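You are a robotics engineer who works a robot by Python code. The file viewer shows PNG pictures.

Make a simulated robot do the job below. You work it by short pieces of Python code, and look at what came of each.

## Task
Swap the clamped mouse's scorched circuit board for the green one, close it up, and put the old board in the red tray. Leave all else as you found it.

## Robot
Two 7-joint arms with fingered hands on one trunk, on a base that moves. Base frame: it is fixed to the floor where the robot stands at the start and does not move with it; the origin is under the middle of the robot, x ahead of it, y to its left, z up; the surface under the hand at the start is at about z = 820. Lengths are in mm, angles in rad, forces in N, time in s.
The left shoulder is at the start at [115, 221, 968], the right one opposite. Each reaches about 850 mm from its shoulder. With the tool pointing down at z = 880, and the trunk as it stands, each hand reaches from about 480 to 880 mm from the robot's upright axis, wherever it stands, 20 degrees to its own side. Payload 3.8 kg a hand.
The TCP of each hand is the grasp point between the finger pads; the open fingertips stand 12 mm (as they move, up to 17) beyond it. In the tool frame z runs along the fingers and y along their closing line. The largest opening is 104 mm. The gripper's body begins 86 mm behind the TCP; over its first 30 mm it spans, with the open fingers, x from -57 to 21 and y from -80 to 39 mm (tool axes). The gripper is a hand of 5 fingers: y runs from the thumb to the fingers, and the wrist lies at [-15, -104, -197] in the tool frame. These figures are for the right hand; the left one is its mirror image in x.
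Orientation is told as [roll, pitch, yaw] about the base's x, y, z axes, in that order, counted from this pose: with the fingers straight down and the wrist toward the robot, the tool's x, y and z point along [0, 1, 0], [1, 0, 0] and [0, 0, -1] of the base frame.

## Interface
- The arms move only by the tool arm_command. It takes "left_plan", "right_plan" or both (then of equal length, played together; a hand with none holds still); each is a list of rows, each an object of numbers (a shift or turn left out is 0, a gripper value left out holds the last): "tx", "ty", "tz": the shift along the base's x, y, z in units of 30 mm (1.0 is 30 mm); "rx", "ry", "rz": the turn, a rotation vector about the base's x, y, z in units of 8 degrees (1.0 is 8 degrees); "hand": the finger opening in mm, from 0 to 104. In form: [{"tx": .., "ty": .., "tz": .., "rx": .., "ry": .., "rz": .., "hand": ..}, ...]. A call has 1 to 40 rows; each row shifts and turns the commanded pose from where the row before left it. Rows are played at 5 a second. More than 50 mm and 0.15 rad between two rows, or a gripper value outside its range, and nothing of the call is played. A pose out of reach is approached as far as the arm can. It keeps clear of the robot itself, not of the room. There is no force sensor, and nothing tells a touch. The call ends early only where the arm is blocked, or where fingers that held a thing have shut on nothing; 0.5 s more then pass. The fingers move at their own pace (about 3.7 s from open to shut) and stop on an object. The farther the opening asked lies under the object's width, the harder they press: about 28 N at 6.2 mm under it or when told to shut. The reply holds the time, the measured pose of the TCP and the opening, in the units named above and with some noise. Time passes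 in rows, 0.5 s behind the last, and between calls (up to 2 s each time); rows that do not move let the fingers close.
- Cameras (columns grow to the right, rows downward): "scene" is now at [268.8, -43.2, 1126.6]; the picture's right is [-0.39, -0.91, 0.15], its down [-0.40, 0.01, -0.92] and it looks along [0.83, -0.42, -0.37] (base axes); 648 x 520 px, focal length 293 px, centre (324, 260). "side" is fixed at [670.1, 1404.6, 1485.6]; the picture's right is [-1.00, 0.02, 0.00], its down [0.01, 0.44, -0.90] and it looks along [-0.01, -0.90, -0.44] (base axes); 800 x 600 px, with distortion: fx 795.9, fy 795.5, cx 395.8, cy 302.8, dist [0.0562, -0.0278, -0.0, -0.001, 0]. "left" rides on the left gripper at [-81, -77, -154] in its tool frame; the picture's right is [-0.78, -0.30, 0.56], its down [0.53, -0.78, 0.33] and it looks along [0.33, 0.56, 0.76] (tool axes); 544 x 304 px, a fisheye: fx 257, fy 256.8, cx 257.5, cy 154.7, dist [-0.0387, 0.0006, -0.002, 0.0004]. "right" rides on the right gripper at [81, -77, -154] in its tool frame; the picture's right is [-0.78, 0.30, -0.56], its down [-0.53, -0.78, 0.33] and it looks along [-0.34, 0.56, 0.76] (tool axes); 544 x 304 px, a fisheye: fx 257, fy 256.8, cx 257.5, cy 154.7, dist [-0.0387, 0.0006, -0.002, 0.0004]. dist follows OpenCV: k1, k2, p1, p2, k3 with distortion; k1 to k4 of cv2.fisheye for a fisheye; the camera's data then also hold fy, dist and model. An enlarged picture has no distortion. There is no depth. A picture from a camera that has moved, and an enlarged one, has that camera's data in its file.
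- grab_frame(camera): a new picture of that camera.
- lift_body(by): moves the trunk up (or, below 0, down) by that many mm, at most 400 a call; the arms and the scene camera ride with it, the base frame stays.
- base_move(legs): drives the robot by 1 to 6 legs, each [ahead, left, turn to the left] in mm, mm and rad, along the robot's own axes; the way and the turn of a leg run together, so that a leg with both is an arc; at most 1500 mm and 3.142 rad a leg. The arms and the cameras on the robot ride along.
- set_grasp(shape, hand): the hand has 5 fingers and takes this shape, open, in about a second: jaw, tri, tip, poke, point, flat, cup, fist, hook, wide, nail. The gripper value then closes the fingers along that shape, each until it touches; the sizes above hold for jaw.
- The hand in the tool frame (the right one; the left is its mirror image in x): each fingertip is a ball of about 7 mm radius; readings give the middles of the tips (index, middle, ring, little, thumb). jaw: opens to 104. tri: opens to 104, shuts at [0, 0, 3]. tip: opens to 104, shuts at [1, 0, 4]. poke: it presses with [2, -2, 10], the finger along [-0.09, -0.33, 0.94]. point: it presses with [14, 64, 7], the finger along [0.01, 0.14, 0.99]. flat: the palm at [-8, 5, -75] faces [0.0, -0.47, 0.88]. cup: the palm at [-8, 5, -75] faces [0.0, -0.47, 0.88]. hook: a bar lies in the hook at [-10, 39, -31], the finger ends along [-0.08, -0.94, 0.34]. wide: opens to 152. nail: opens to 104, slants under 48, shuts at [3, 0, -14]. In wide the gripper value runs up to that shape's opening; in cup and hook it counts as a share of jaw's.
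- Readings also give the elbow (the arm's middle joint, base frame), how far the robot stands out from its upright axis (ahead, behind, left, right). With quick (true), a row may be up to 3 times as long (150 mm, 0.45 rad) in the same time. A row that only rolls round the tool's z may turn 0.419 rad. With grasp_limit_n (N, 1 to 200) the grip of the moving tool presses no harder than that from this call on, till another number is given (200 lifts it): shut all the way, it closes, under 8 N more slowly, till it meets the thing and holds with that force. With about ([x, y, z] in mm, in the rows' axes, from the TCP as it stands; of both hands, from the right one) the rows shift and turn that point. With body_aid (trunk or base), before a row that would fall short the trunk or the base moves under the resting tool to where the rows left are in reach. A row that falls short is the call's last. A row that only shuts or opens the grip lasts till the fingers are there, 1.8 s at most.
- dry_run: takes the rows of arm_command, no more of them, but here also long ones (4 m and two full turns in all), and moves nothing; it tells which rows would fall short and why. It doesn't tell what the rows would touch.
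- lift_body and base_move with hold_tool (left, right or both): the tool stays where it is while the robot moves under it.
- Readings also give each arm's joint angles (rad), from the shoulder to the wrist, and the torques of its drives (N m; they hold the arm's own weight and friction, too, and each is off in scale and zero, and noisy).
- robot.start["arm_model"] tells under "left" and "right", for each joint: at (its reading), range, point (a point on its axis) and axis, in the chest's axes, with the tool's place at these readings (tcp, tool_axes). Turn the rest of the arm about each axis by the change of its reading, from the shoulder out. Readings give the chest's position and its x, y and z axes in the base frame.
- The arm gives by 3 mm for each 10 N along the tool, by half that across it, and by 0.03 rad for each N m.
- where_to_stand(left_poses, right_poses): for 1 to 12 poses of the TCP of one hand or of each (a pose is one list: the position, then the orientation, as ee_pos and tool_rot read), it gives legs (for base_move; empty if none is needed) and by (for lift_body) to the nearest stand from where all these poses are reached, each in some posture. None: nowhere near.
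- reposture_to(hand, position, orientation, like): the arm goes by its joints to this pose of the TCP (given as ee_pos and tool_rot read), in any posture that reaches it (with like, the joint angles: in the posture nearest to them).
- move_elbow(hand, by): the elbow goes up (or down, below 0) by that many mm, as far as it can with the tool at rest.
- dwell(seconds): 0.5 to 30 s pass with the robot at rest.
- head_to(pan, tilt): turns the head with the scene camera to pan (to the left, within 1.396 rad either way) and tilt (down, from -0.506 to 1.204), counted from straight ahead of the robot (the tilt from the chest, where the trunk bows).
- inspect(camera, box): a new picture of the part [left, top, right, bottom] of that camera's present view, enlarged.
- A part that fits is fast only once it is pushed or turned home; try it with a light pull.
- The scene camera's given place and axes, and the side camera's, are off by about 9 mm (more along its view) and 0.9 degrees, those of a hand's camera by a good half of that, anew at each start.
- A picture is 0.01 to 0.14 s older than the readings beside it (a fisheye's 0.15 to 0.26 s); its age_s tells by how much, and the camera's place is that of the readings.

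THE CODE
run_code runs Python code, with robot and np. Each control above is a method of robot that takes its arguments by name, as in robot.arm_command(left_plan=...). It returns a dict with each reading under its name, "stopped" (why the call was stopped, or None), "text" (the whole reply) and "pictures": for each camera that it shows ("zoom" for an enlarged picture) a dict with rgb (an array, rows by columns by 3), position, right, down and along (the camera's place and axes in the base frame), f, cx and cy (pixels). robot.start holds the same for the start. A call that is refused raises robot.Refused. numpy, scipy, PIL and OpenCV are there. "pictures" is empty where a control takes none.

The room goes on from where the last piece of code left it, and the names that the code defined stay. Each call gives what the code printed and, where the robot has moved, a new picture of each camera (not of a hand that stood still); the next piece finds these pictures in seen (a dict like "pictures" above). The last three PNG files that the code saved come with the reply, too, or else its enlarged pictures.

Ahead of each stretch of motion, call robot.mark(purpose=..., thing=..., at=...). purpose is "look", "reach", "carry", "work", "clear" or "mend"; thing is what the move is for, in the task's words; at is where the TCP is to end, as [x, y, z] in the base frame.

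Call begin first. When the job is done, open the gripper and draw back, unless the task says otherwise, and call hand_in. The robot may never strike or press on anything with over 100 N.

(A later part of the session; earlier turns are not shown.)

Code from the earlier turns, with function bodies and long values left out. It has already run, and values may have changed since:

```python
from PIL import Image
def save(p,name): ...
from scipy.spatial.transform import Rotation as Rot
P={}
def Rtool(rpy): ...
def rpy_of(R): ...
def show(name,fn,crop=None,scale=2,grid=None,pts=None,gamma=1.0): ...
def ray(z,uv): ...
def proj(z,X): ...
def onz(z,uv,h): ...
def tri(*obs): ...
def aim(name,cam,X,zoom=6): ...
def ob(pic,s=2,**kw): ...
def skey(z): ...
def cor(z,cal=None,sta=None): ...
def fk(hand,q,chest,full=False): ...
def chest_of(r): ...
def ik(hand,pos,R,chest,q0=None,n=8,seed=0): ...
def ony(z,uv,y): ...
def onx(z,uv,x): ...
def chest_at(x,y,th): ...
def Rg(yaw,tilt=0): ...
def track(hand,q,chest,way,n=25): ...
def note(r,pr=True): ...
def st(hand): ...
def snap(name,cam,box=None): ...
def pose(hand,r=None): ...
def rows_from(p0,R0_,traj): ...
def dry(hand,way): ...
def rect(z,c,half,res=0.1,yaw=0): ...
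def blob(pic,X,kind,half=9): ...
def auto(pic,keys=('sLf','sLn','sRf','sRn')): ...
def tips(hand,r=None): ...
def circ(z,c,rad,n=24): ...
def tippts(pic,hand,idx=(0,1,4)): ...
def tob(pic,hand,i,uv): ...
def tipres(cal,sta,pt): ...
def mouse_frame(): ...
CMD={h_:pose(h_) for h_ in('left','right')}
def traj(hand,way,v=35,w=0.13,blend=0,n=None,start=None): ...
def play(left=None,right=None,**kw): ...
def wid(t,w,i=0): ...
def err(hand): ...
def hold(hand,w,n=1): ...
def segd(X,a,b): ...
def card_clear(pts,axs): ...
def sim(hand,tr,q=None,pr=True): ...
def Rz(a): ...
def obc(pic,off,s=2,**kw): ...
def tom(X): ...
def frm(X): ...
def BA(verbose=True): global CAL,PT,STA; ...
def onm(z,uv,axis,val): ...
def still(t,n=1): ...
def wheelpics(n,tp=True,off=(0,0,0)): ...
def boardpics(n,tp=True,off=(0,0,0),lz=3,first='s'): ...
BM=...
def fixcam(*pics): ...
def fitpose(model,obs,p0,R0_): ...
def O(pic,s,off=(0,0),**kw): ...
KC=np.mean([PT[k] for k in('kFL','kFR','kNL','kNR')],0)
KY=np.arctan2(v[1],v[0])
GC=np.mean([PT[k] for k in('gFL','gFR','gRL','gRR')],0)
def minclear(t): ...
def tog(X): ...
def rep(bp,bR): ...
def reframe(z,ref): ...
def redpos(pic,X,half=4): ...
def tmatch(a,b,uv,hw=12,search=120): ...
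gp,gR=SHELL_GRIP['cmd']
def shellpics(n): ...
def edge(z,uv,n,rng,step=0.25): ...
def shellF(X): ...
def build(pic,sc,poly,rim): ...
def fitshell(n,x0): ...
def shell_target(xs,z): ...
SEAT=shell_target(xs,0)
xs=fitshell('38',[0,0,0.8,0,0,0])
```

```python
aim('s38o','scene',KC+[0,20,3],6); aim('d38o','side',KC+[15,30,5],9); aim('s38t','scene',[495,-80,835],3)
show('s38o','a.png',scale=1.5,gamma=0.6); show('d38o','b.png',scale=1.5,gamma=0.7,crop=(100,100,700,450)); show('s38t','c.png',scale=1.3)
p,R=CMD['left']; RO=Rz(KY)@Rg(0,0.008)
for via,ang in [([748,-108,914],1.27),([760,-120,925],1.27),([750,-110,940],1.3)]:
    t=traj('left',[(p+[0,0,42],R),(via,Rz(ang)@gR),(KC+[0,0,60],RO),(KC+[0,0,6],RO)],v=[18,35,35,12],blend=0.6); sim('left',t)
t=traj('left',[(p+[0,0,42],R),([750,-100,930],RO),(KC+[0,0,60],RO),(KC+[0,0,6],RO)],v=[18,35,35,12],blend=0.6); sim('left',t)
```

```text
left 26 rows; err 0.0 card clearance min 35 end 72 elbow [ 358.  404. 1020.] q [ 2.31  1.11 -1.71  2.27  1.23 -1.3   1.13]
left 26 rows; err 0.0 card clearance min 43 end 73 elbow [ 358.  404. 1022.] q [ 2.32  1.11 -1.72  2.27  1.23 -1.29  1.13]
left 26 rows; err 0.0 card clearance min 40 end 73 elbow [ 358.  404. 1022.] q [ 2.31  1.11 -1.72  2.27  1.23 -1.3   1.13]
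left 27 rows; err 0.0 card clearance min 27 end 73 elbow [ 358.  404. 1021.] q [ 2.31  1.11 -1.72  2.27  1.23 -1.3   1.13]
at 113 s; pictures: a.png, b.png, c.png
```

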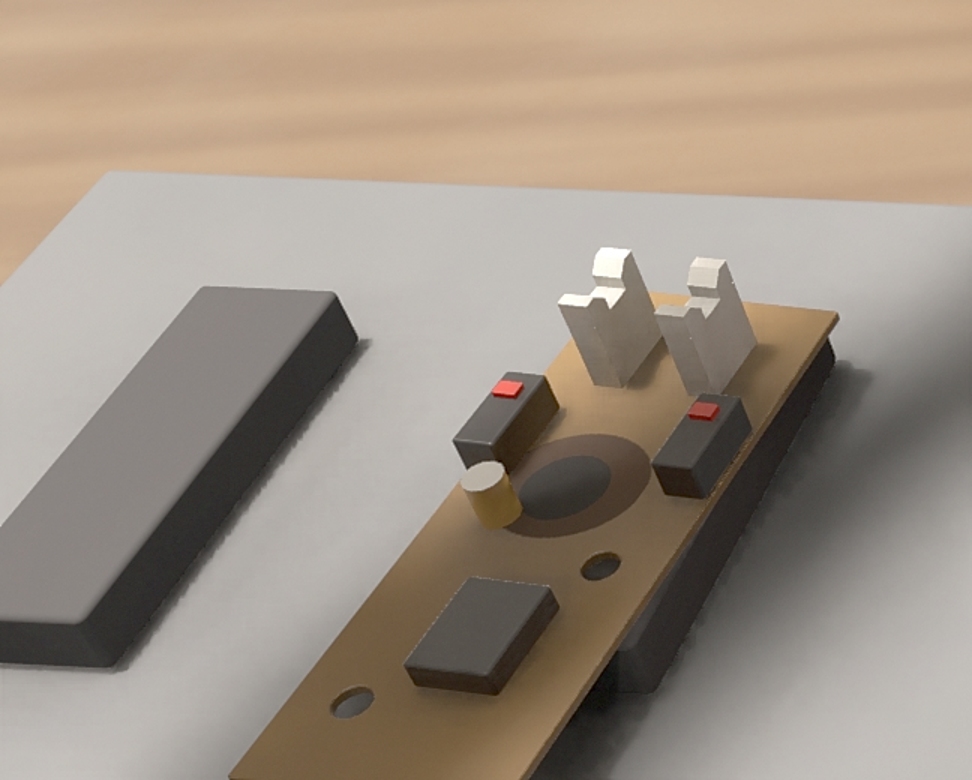

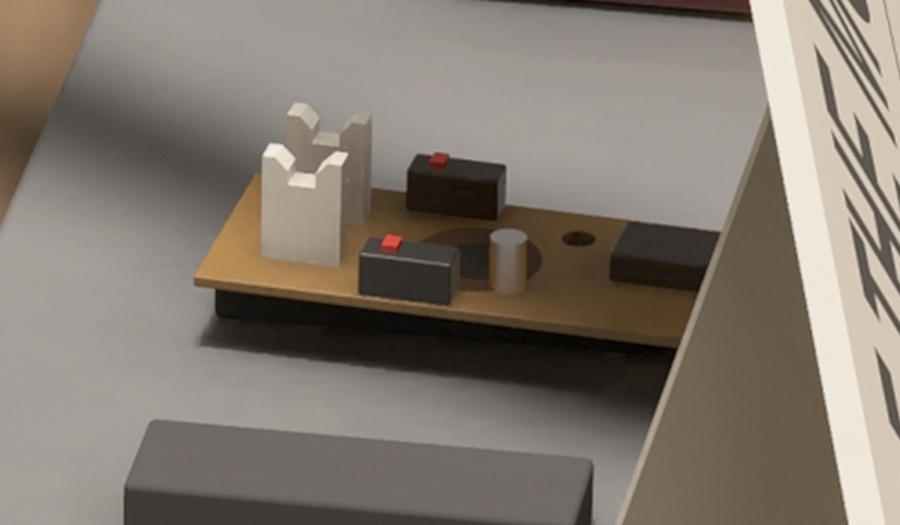

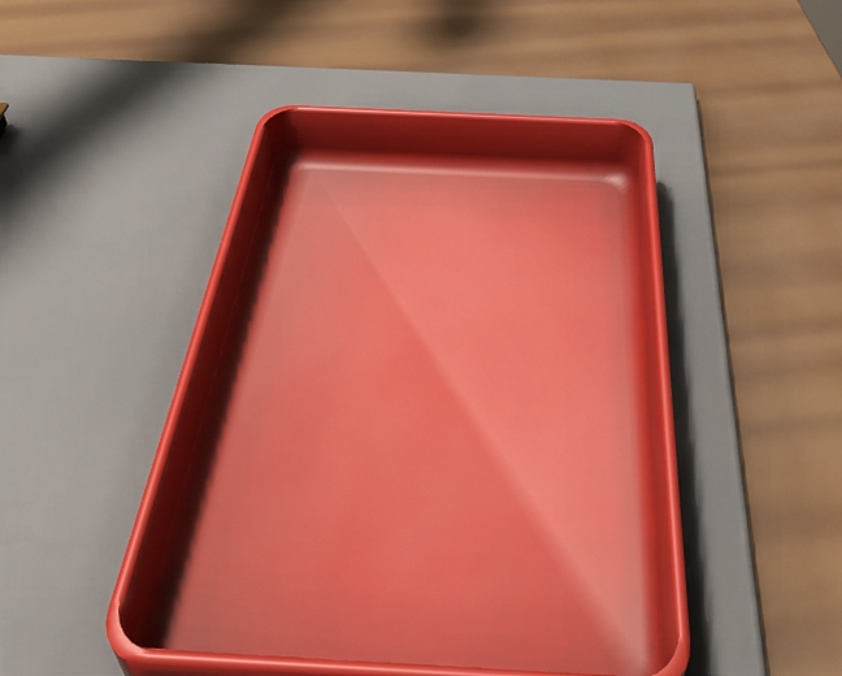

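```python
op,oR=fitpose(BM,O('s38o',1.5,RL=(228,775),FR=(838,312),A=(352,702),B=(601,566),redL=(507,387),redR=(703,409),cap=(483,477))+O('d38o',1.5,(100,100),FL=(195,279),B=(578,239),redL=(391,240),redR=(439,157),cap=(508,238)),KC+[-10,5,2],Rz(KY))
OY=Rot.from_matrix(oR).as_euler('xyz')[2]; op[2]=GC[2]
print('rim z',tri((cor('s38t'),np.array((283,106))/1.3),(cor('d_board'),np.array((461,62))/2)))
for uv in [(258,104),(652,121),(100,662),(694,690)]: print('tray',onz(cor('s38t'),np.array(uv)/1.3,850))
RO=Rz(OY)@Rg(0,0.008); og=op+Rz(OY)@[2.5,0,3.35]
p,R=CMD['left']; s0=SEAT[0]+[0,0,0.3]
t=[[s0,R,None],[s0,R,None],[s0,R,72]]
t2=traj('left',[(s0+[0,0,42],R),([760,-120,925],Rz(1.27)@gR),(og+[15,-15,60],RO),(og+[0,0,25],RO),(og,RO)],v=[18,35,35,22,10],blend=0.6,start=(s0,R)); wid(t2,98,4)
sim('left',t+t2); assert minclear(t+t2)>30
robot.mark(purpose='reach',thing='scorched circuit board',at=og.tolist())
r=play(left=still(t+t2))
print([Rz(-OY)@(x-op) for x in tips('left')[[0,1,4]]])
aim('s39','scene',op,4.5); aim('d39','side',op+[25,0,5],9); aim('l39','left',op,2.8)
show('s39','a.png',scale=1.3,gamma=0.7,pts=tippts('s39','left')); show('d39','b.png',scale=1.5,gamma=0.7,crop=(100,150,700,450),pts=tippts('d39','left')); show('l39','c.png',scale=1.3,gamma=0.7,pts=tippts('l39','left'))
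```

```text
fit rms 0.58 max 1.08 pos [576.69  75.61 839.67] rpy deg [ -0.01   0.26 -16.41]
rim z (array([584.08, -42.06, 853.47]), array([0.56, 0.56]))
tray [589.   -33.85 850.  ]
tray [ 564.06 -153.94  850.  ]
tray [430.35  -4.43 850.  ]
tray [ 407.43 -121.59  850.  ]
left 29 rows; err 0.0 card clearance min 42 end 73 elbow [ 343.  417. 1014.] q [ 2.3   1.18 -1.71  2.3   1.26 -1.25  1.01]
["left joints allow a turn about the tool's z of: [3.665, -2.443]"]
left pos [577.7, 73.9, 841.3] rot [0.002, -0.008, -0.282] w 95.4 elbow [343.7, 416.6, 1018.4] 
  q [2.323, 1.178, -1.733, 2.299, 1.255, -1.243, 1.019] tau [7.18, -0.46, 10.09, -0.54, -0.44, 0.1, 0.1] 
  tips [[-9.2, 56.6, 4.0], [9.3, 56.0, 3.9], [25.2, -7.6, -55.2], [35.4, -7.7, -61.8], [0.1, -57.0, 2.2]] chest [123.5, -42.9, 985.1]
  err [-1.39 -1.01 -1.48] [ 1.9 -0.6  4.4]
[array([ 58.12, -10.3 ,  -1.69]), array([57.44,  8.19, -1.56]), array([-55.53,  -1.51,  -0.78])]
at 120 s; pictures: scene, left, side, a.png, b.png, c.png
```

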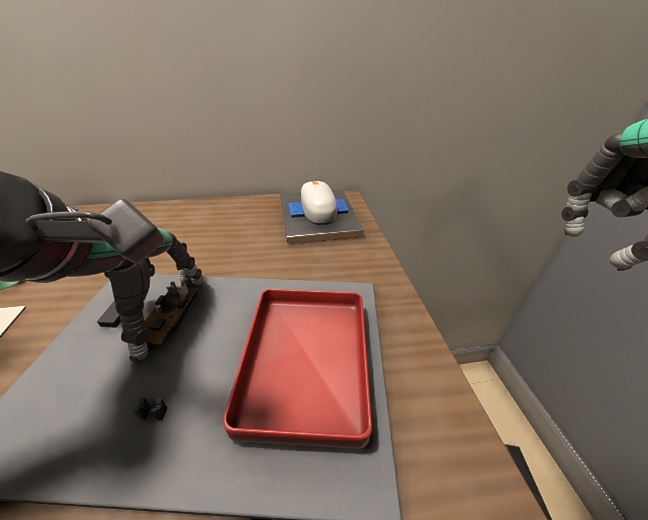

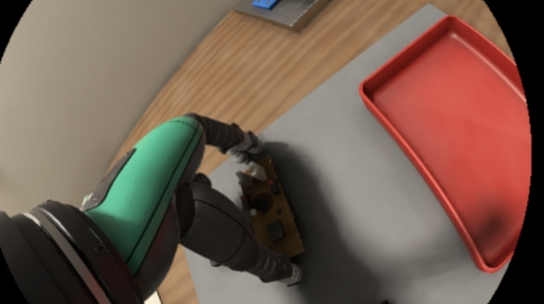

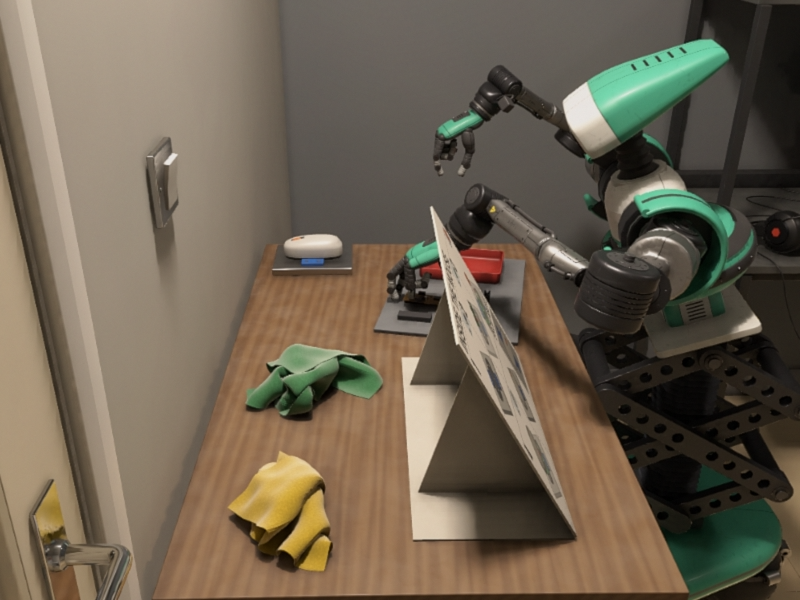

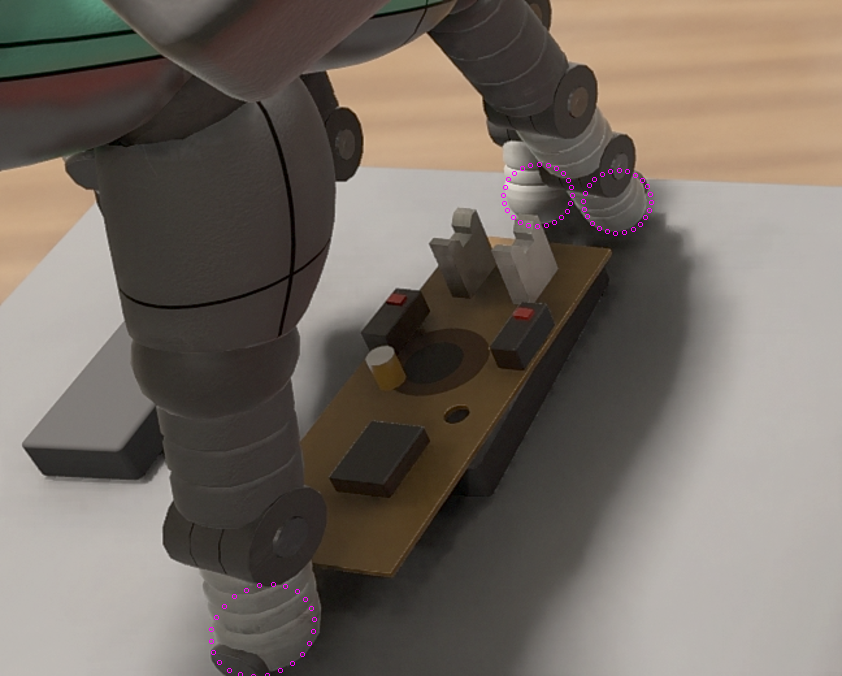

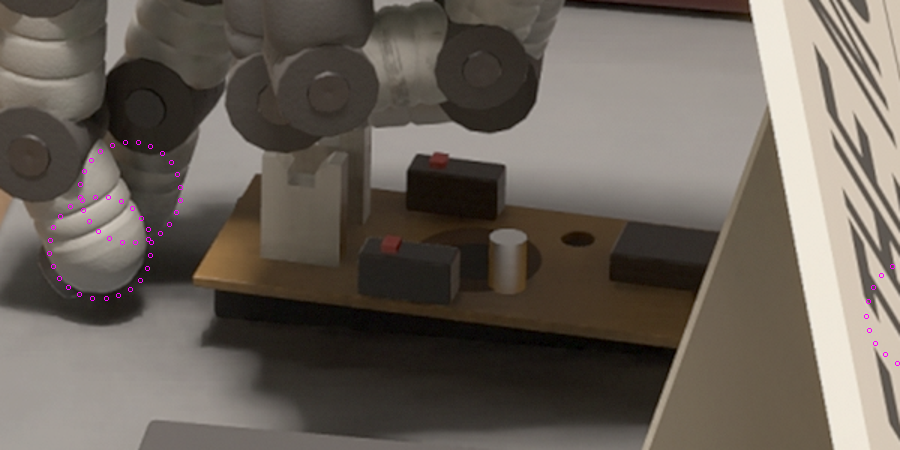

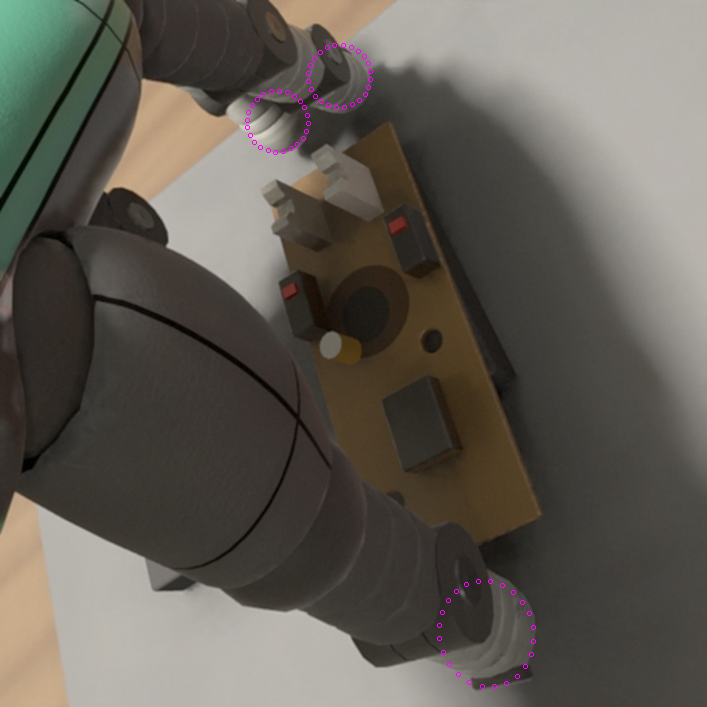

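```python
p,R=CMD['left']; g=p+[0.6,0.8,0]
RT=Rz(-0.6)@Rg(0,0.008); tp=np.array([501,-76,844.5])
dry('left',[(g+[0,0,38],R),(tp+[0,0,36],RT),(tp,RT)])
r=play(left=[[g,R,None],[g,R,70],[g,R,None]],grasp_limit_n=8)
robot.mark(purpose='carry',thing='scorched circuit board',at=tp.tolist())
r=play(left=traj('left',[(g+[0,0,22],R)],v=9))
snap('l40','left',[190,125,360,295]); aim('d40','side',op+[25,0,22],9); aim('s40','scene',op+[0,0,20],4.5)
show('l40','a.png',scale=1.3,gamma=0.7); show('s40','b.png',scale=1.3,gamma=0.7); show('d40','c.png',scale=1.5,gamma=0.7,crop=(100,150,700,450))
```

```text
every row is in reach
left fingertips at the last pose, as now bent (base frame): [[544.0, -115.0, 842.0], [554.0, -100.0, 842.0], [511.0, -50.0, 900.0], [516.0, -41.0, 907.0], [456.0, -43.0, 843.0]]
["left joints allow a turn about the tool's z of: [3.665, -2.443]"]
left pos [578.8, 75.8, 841.5] rot [0.002, -0.008, -0.282] w 80.7 elbow [343.7, 416.6, 1018.4] 
  q [2.325, 1.18, -1.731, 2.297, 1.258, -1.244, 1.016] tau [6.83, -1.47, 9.68, -0.58, -0.41, 0.12, -0.01] 
  tips [[-8.0, 47.2, 4.2], [9.0, 47.5, 4.0], [24.9, -6.9, -61.9], [36.6, -7.4, -67.6], [0.5, -47.7, 3.0]] chest [123.4, -42.9, 985.2]
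  err [-0.89  0.09 -1.28] [ 1.9 -0.6  4.4]
["left joints allow a turn about the tool's z of: [3.665, -2.443]"]
left pos [579.2, 75.9, 863.4] rot [0.002, -0.008, -0.28] w 80.4 elbow [342.7, 417.3, 1019.9] 
  q [2.351, 1.171, -1.691, 2.278, 1.316, -1.279, 0.991] tau [6.79, -1.06, 10.2, -0.83, -0.3, 0.13, -0.06] 
  tips [[-9.2, 46.8, 4.1], [9.0, 47.5, 4.0], [25.2, -4.8, -64.9], [36.1, -6.1, -71.5], [0.5, -47.7, 3.0]] chest [123.4, -42.9, 985.2]
  err [-0.49  0.19 -1.38] [ 1.9 -0.6  6.4]
at 122 s; pictures: scene, left, side, a.png, b.png, c.png
```

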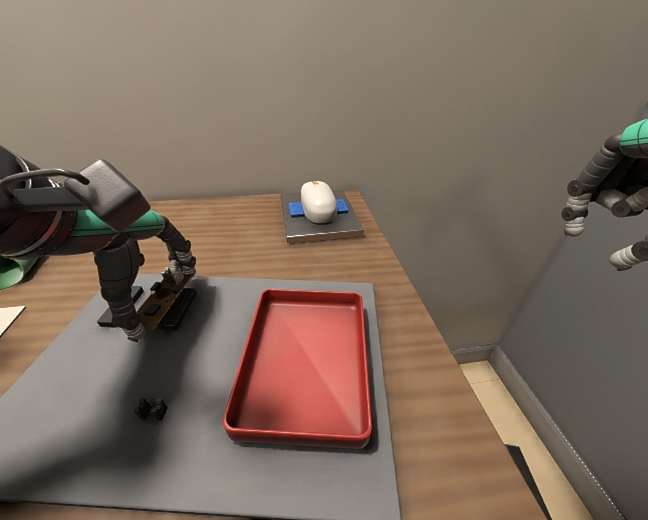

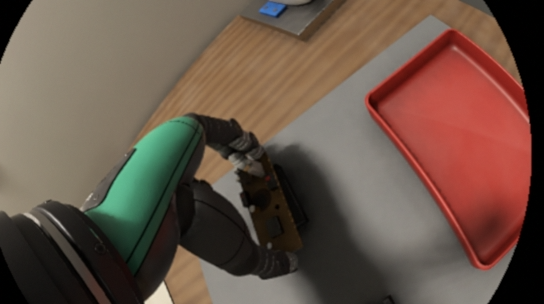

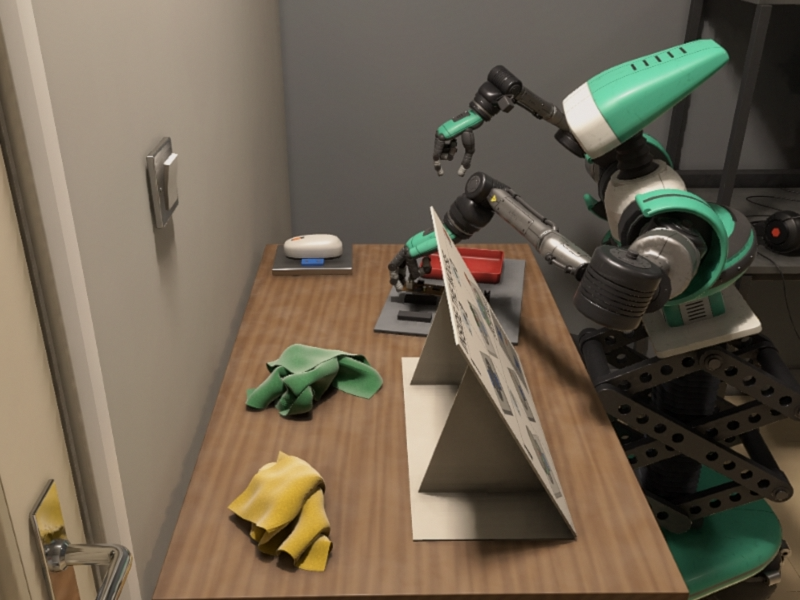

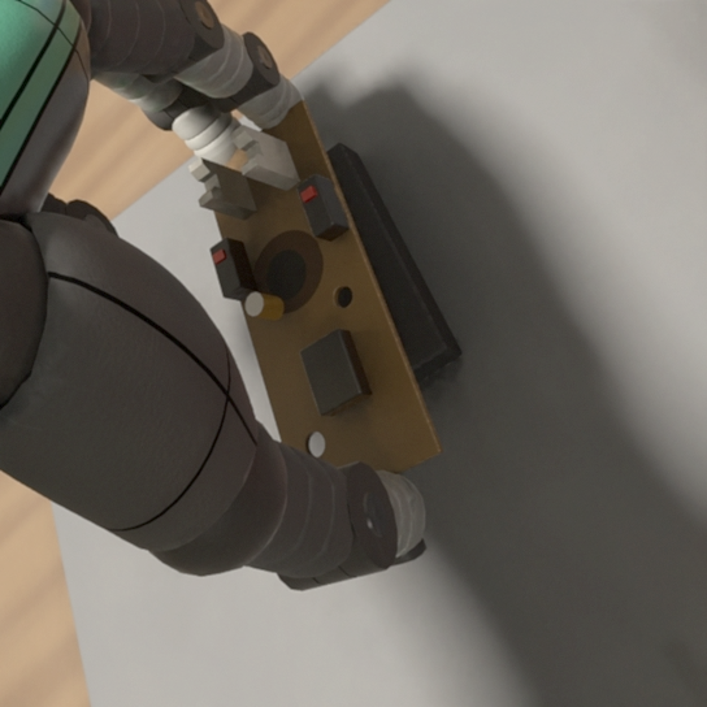

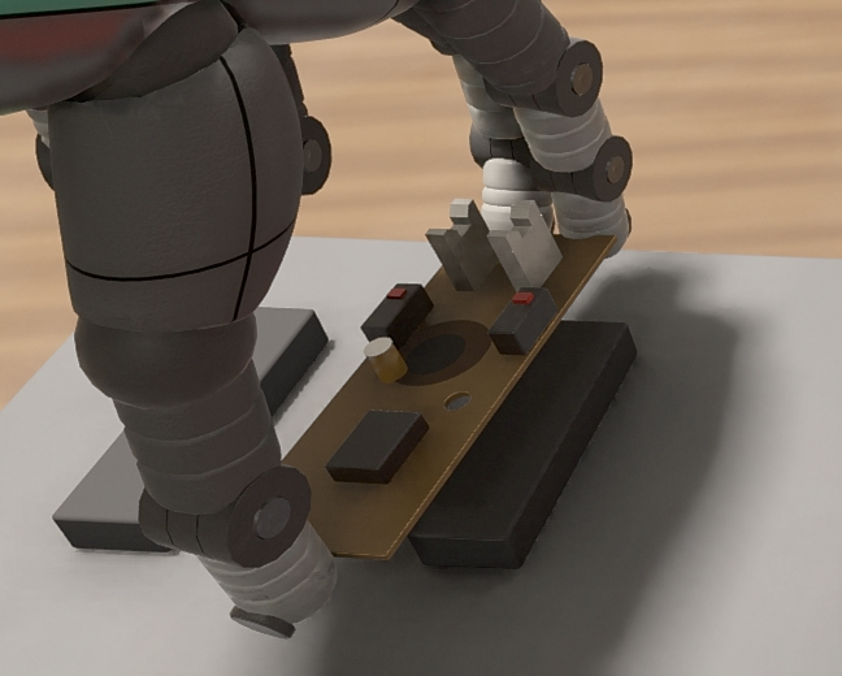

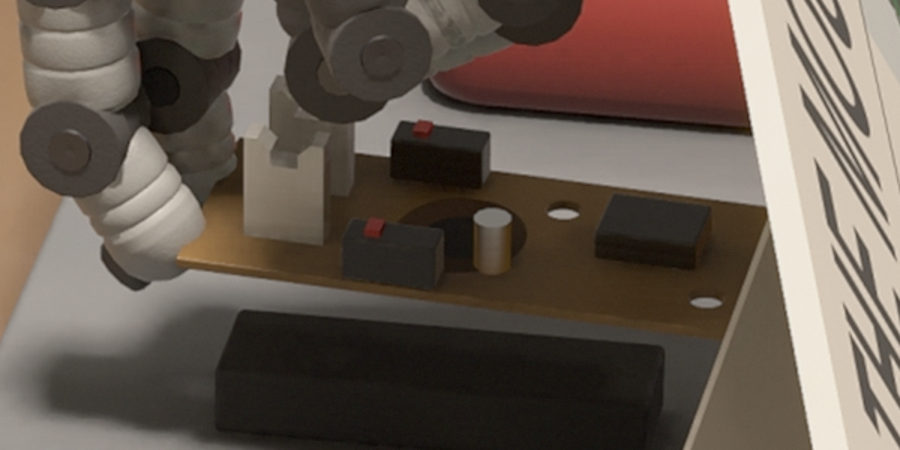

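```python
p,R=CMD['left']; tp=np.array([499,-76,844.5])
t=traj('left',[(p+[-8,-15,18],R),(tp+[3,8,36],RT),(tp+[0,0,18],RT),(tp,RT)],v=[20,32,18,8],blend=0.5); sim('left',t); assert minclear(t)>30
r=play(left=t)
aim('l41','left',tp,1.8); aim('d41','side',tp,6); aim('r41','right',tp,2)
show('l41','a.png',scale=1.3,gamma=0.7); show('d41','b.png',scale=1,gamma=0.7); show('r41','c.png',scale=1.3,gamma=0.7)
```

```text
left 12 rows; err 0.0 card clearance min 54 end 54 elbow [ 421.  325. 1054.] q [ 2.32  0.75 -1.67  2.32  1.28 -1.21  1.19]
["left joints allow a turn about the tool's z of: [3.84, -2.443]"]
left pos [498.6, -75.8, 843.9] rot [-0.001, -0.011, -0.595] w 80.4 elbow [419.8, 325.6, 1056.2] 
  q [2.346, 0.745, -1.679, 2.327, 1.286, -1.204, 1.204] tau [7.31, 0.13, 8.57, -1.06, -0.29, 0.01, -0.08] 
  tips [[-9.2, 46.8, 4.1], [9.0, 47.5, 4.0], [25.2, -4.8, -64.9], [36.1, -6.1, -71.5], [0.5, -47.7, 3.0]] chest [124.1, -43.1, 982.9]
  err [-0.4  0.2 -0.6] [-2.5 -1.9  5. ]
at 125 s; pictures: scene, left, side, a.png, b.png, c.png
```

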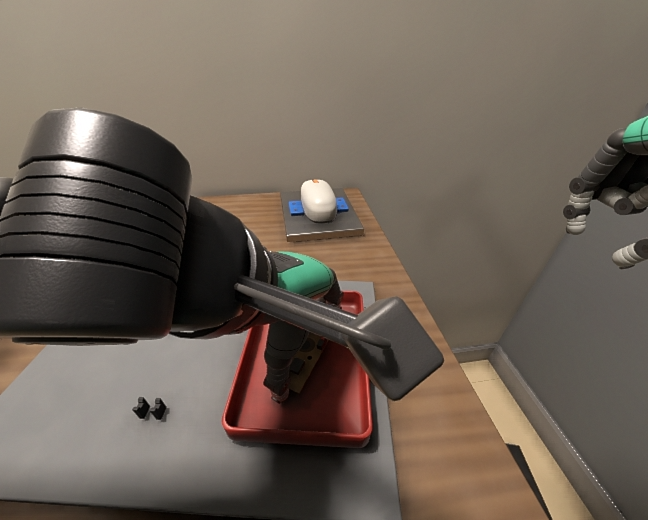

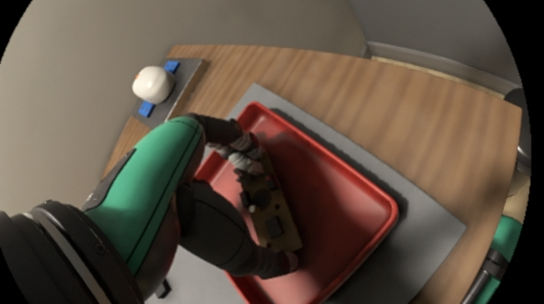

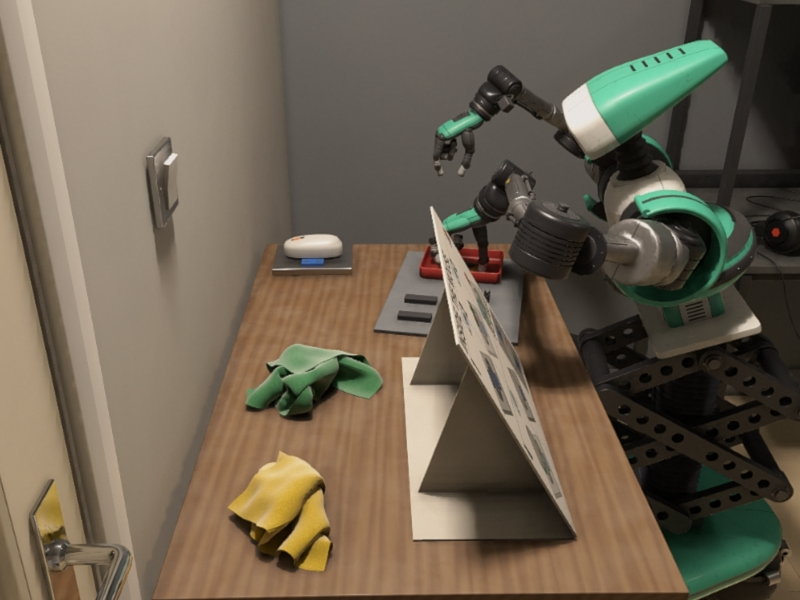

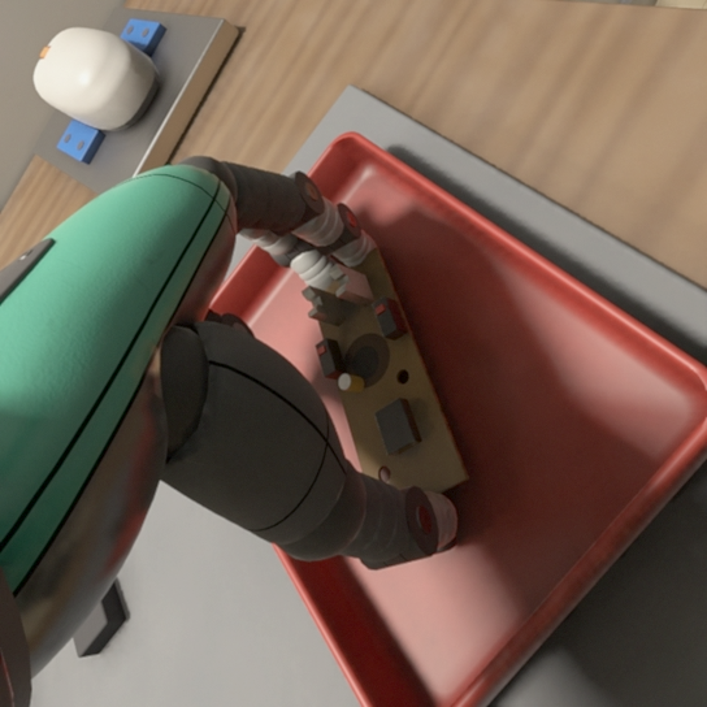

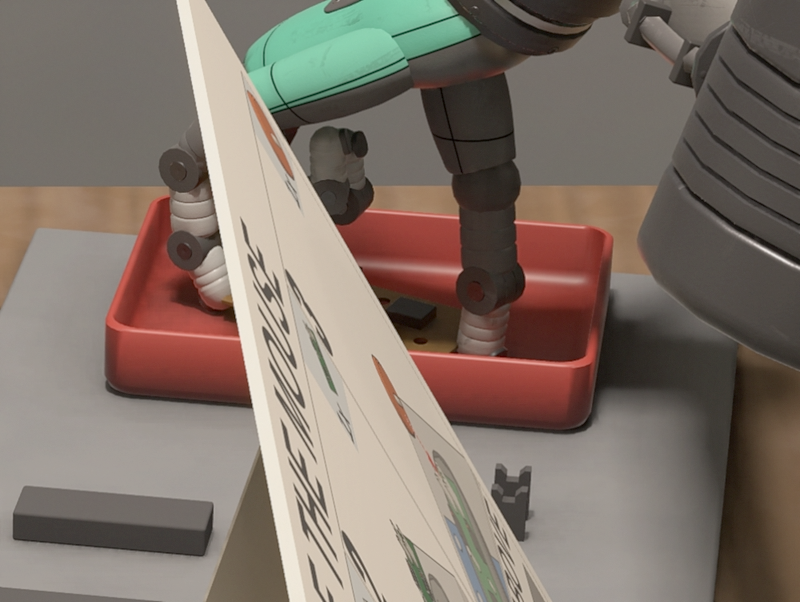

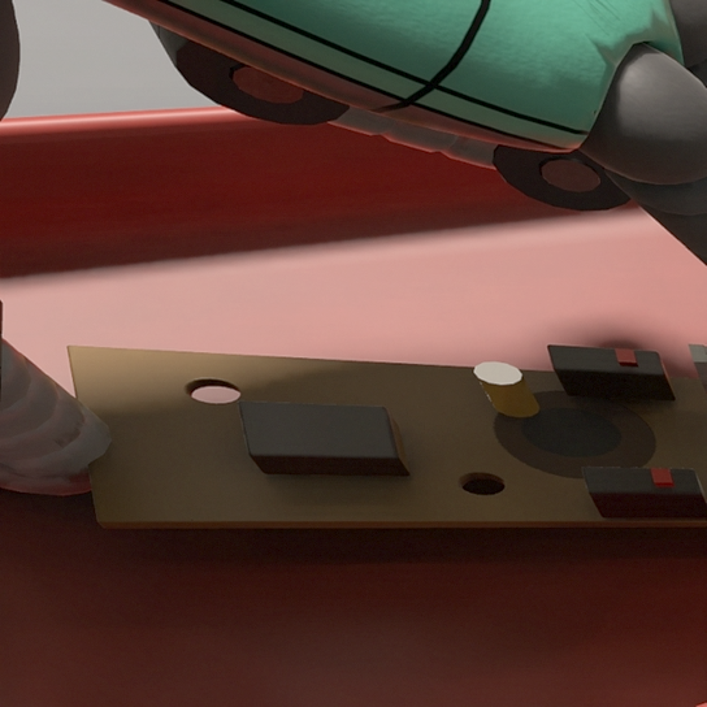

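```python
p,R=CMD['left']; g=p+[0,0,-1.2]; endp=np.array([545,45,960.]); RE=Rz(-0.25)@Rg(0)
t=[[g,R,None],[g,R,94],[g,R,None]]+wid(traj('left',[(g+[0,0,40],R),(endp,RE)],v=[18,32],blend=0.6,start=(g,R)),104,4)
sim('left',t); assert minclear(t)>30
dry('left',[(g+[0,0,40],R),(endp,RE)])
robot.mark(purpose='clear',thing='scorched circuit board',at=endp.tolist())
tr=hold('right',None,len(t)); wid(tr,80,4)
r=play(left=still(t),right=tr,grasp_limit_n=200)
shellpics('42'); xs=fitshell('42',[0,0,0,0,0,0])
aim('s42t','scene',[520,0,835],2); 
z=snap('side42','side'); d=np.abs(z['rgb'].astype(int)-P['side0']['rgb']).max(2)
Image.fromarray(np.clip(d*3,0,255).astype(np.uint8)).save('a.png')
show('s42t','b.png',scale=1.5)
ref=P['d42']; Image.fromarray(np.vstack([reframe(P['d_mouse'],ref)[180:470],ref['rgb'][180:470]])).resize((1200,870),Image.BICUBIC).save('c.png')
```

```text
left 12 rows; err 0.0 card clearance min 55 end 122 elbow [ 356.  389. 1069.] q [ 2.55  1.02 -1.56  2.2   1.57 -1.49  1.06]
every row is in reach
left fingertips at the last pose, as now bent (base frame): [[589.0, 24.0, 955.0], [594.0, 41.0, 955.0], [547.0, 70.0, 1025.0], [549.0, 82.0, 1031.0], [500.0, 56.0, 957.0]]
["left joints allow a turn about the tool's z of: [3.491, -2.443]", "right joints allow a turn about the tool's z of: [1.92, -0.349]"]
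left pos [544.8, 45.0, 958.9] rot [-0.003, -0.002, -0.25] w 97.2 elbow [351.9, 392.0, 1069.2] 
  q [2.545, 1.028, -1.562, 2.208, 1.567, -1.478, 1.068] tau [6.29, -1.77, 8.2, -2.37, -0.51, 0.09, -0.03] 
  tips [[-8.9, 57.2, 2.8], [9.3, 58.4, 3.2], [25.8, -6.5, -54.9], [35.9, -8.4, -61.9], [0.0, -58.8, 2.5]] chest [123.8, -42.9, 983.4]
  err [-0.2 -0.  -1.1] [-3.4 -1.2 -0. ]
right pos [500.4, -348.7, 950.9] rot [0.003, -0.054, 0.1] w 78.5 elbow [165.1, -557.8, 983.8] 
  q [1.834, 1.45, -0.845, 2.244, -1.587, 1.475, -2.543] tau [10.69, 0.14, 6.03, -2.24, -0.31, -0.77, -0.1] 
  tips [[0.3, 46.6, 4.2], [-9.0, -3.6, -46.3], [-25.3, -7.4, -55.2], [-37.1, -8.3, -62.2], [-0.1, -47.8, 2.7]] chest [123.8, -42.9, 983.4]
  err [0.4 1.3 0.9] [ 3.4 -3.7  0.2]
s42 [('sLf', [-0.23, -0.06]), ('sLn', [-0.21, -0.08]), ('sRf', [-0.18, -0.07]), ('sRn', [-0.2, -0.07])]
l42 [('sLf', [-2.76, -0.1]), ('sLn', [-2.62, -0.11]), ('sRn', [-2.61, 0.09])]
shell offset [-0.07 -0.03  0.04] rpy deg [ 0.18  0.02 -0.1 ] n 51 of 51 median res 0.22
at 133 s; pictures: scene, right, left, side, a.png, b.png, c.png
```

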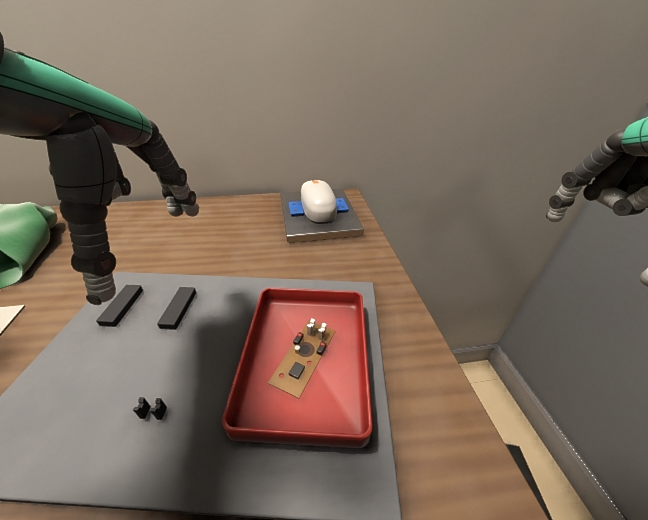

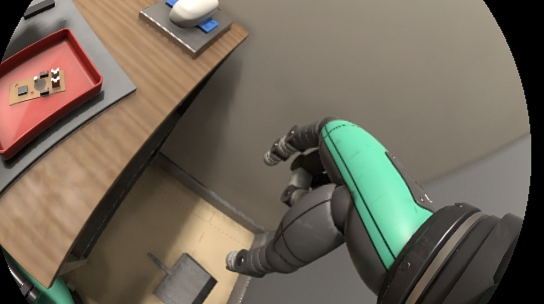

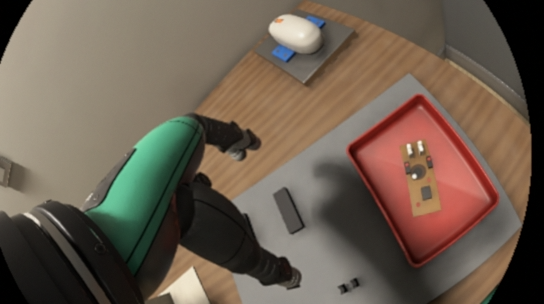

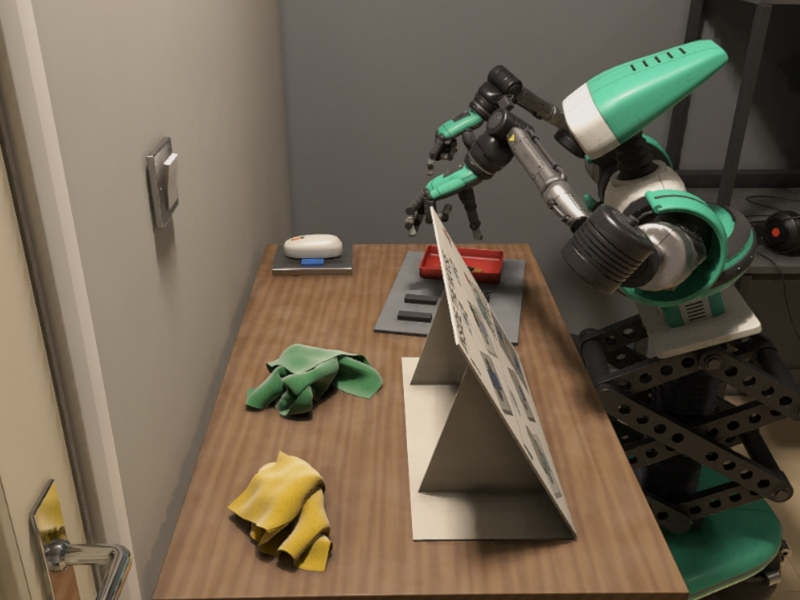

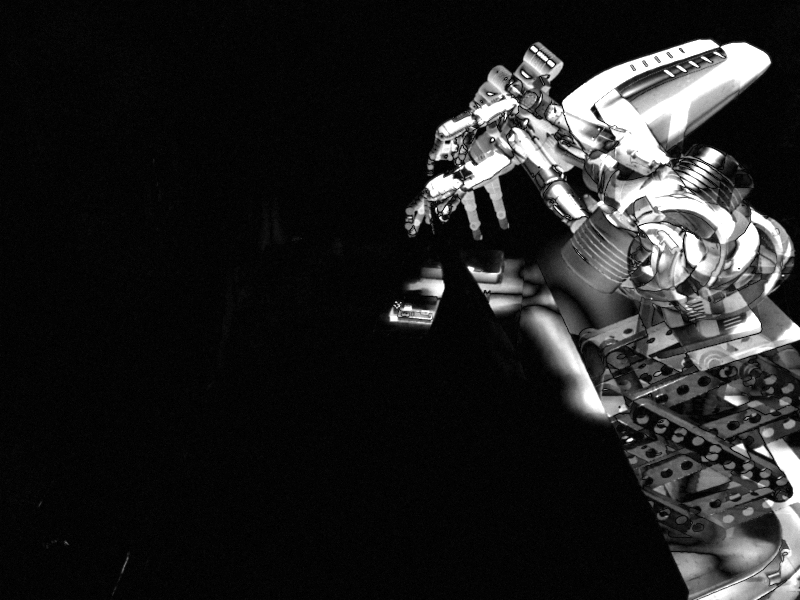

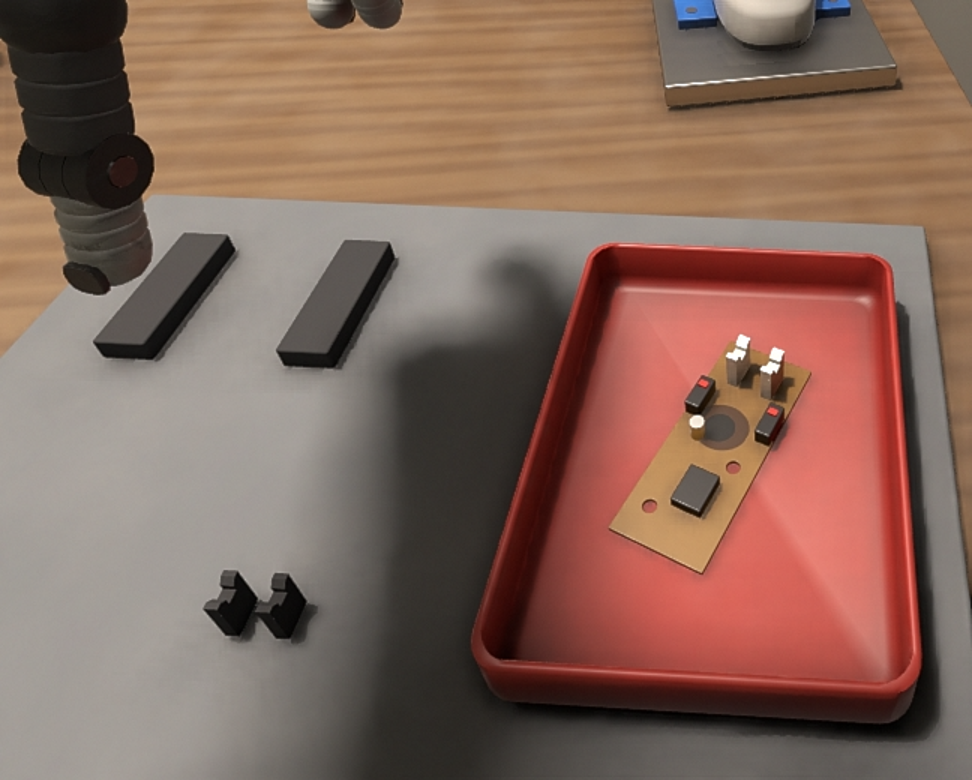

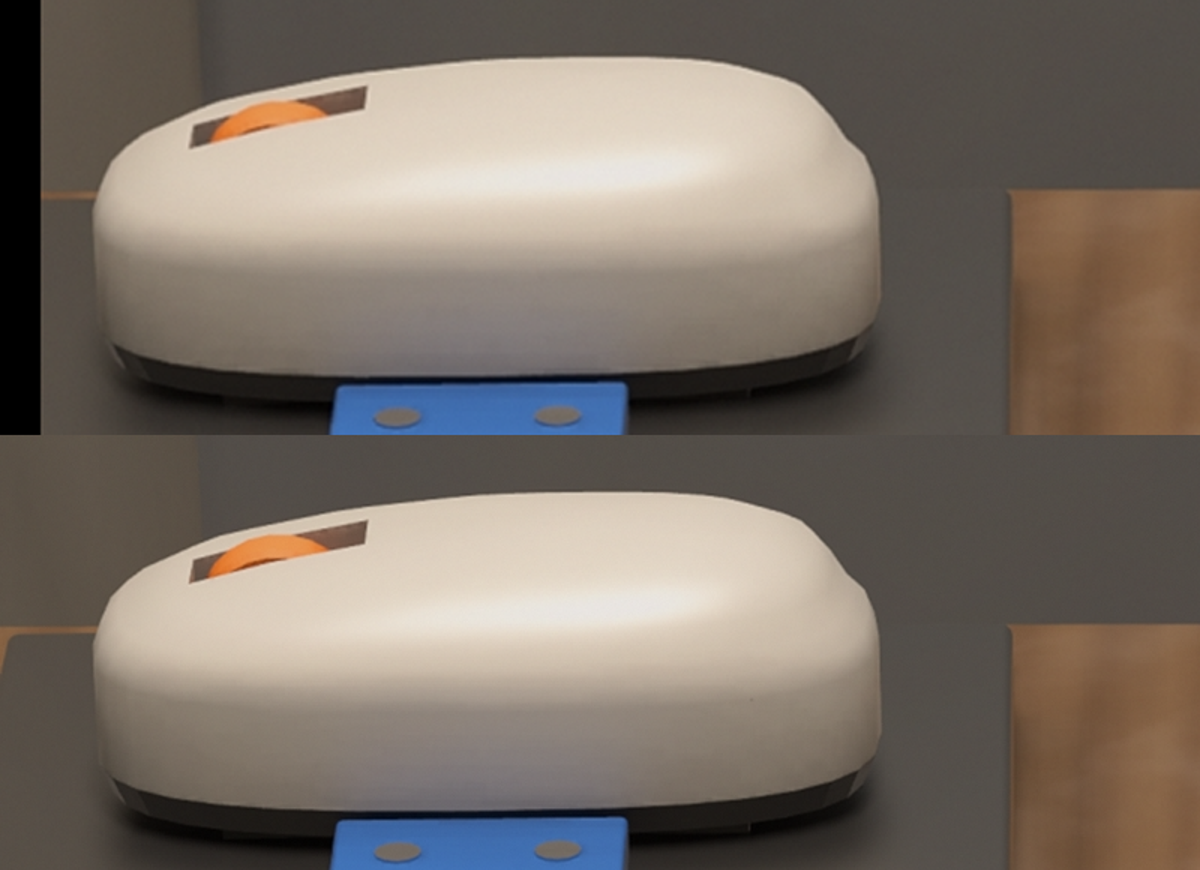

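Request:
hand_in()

```text
Handed in.
```

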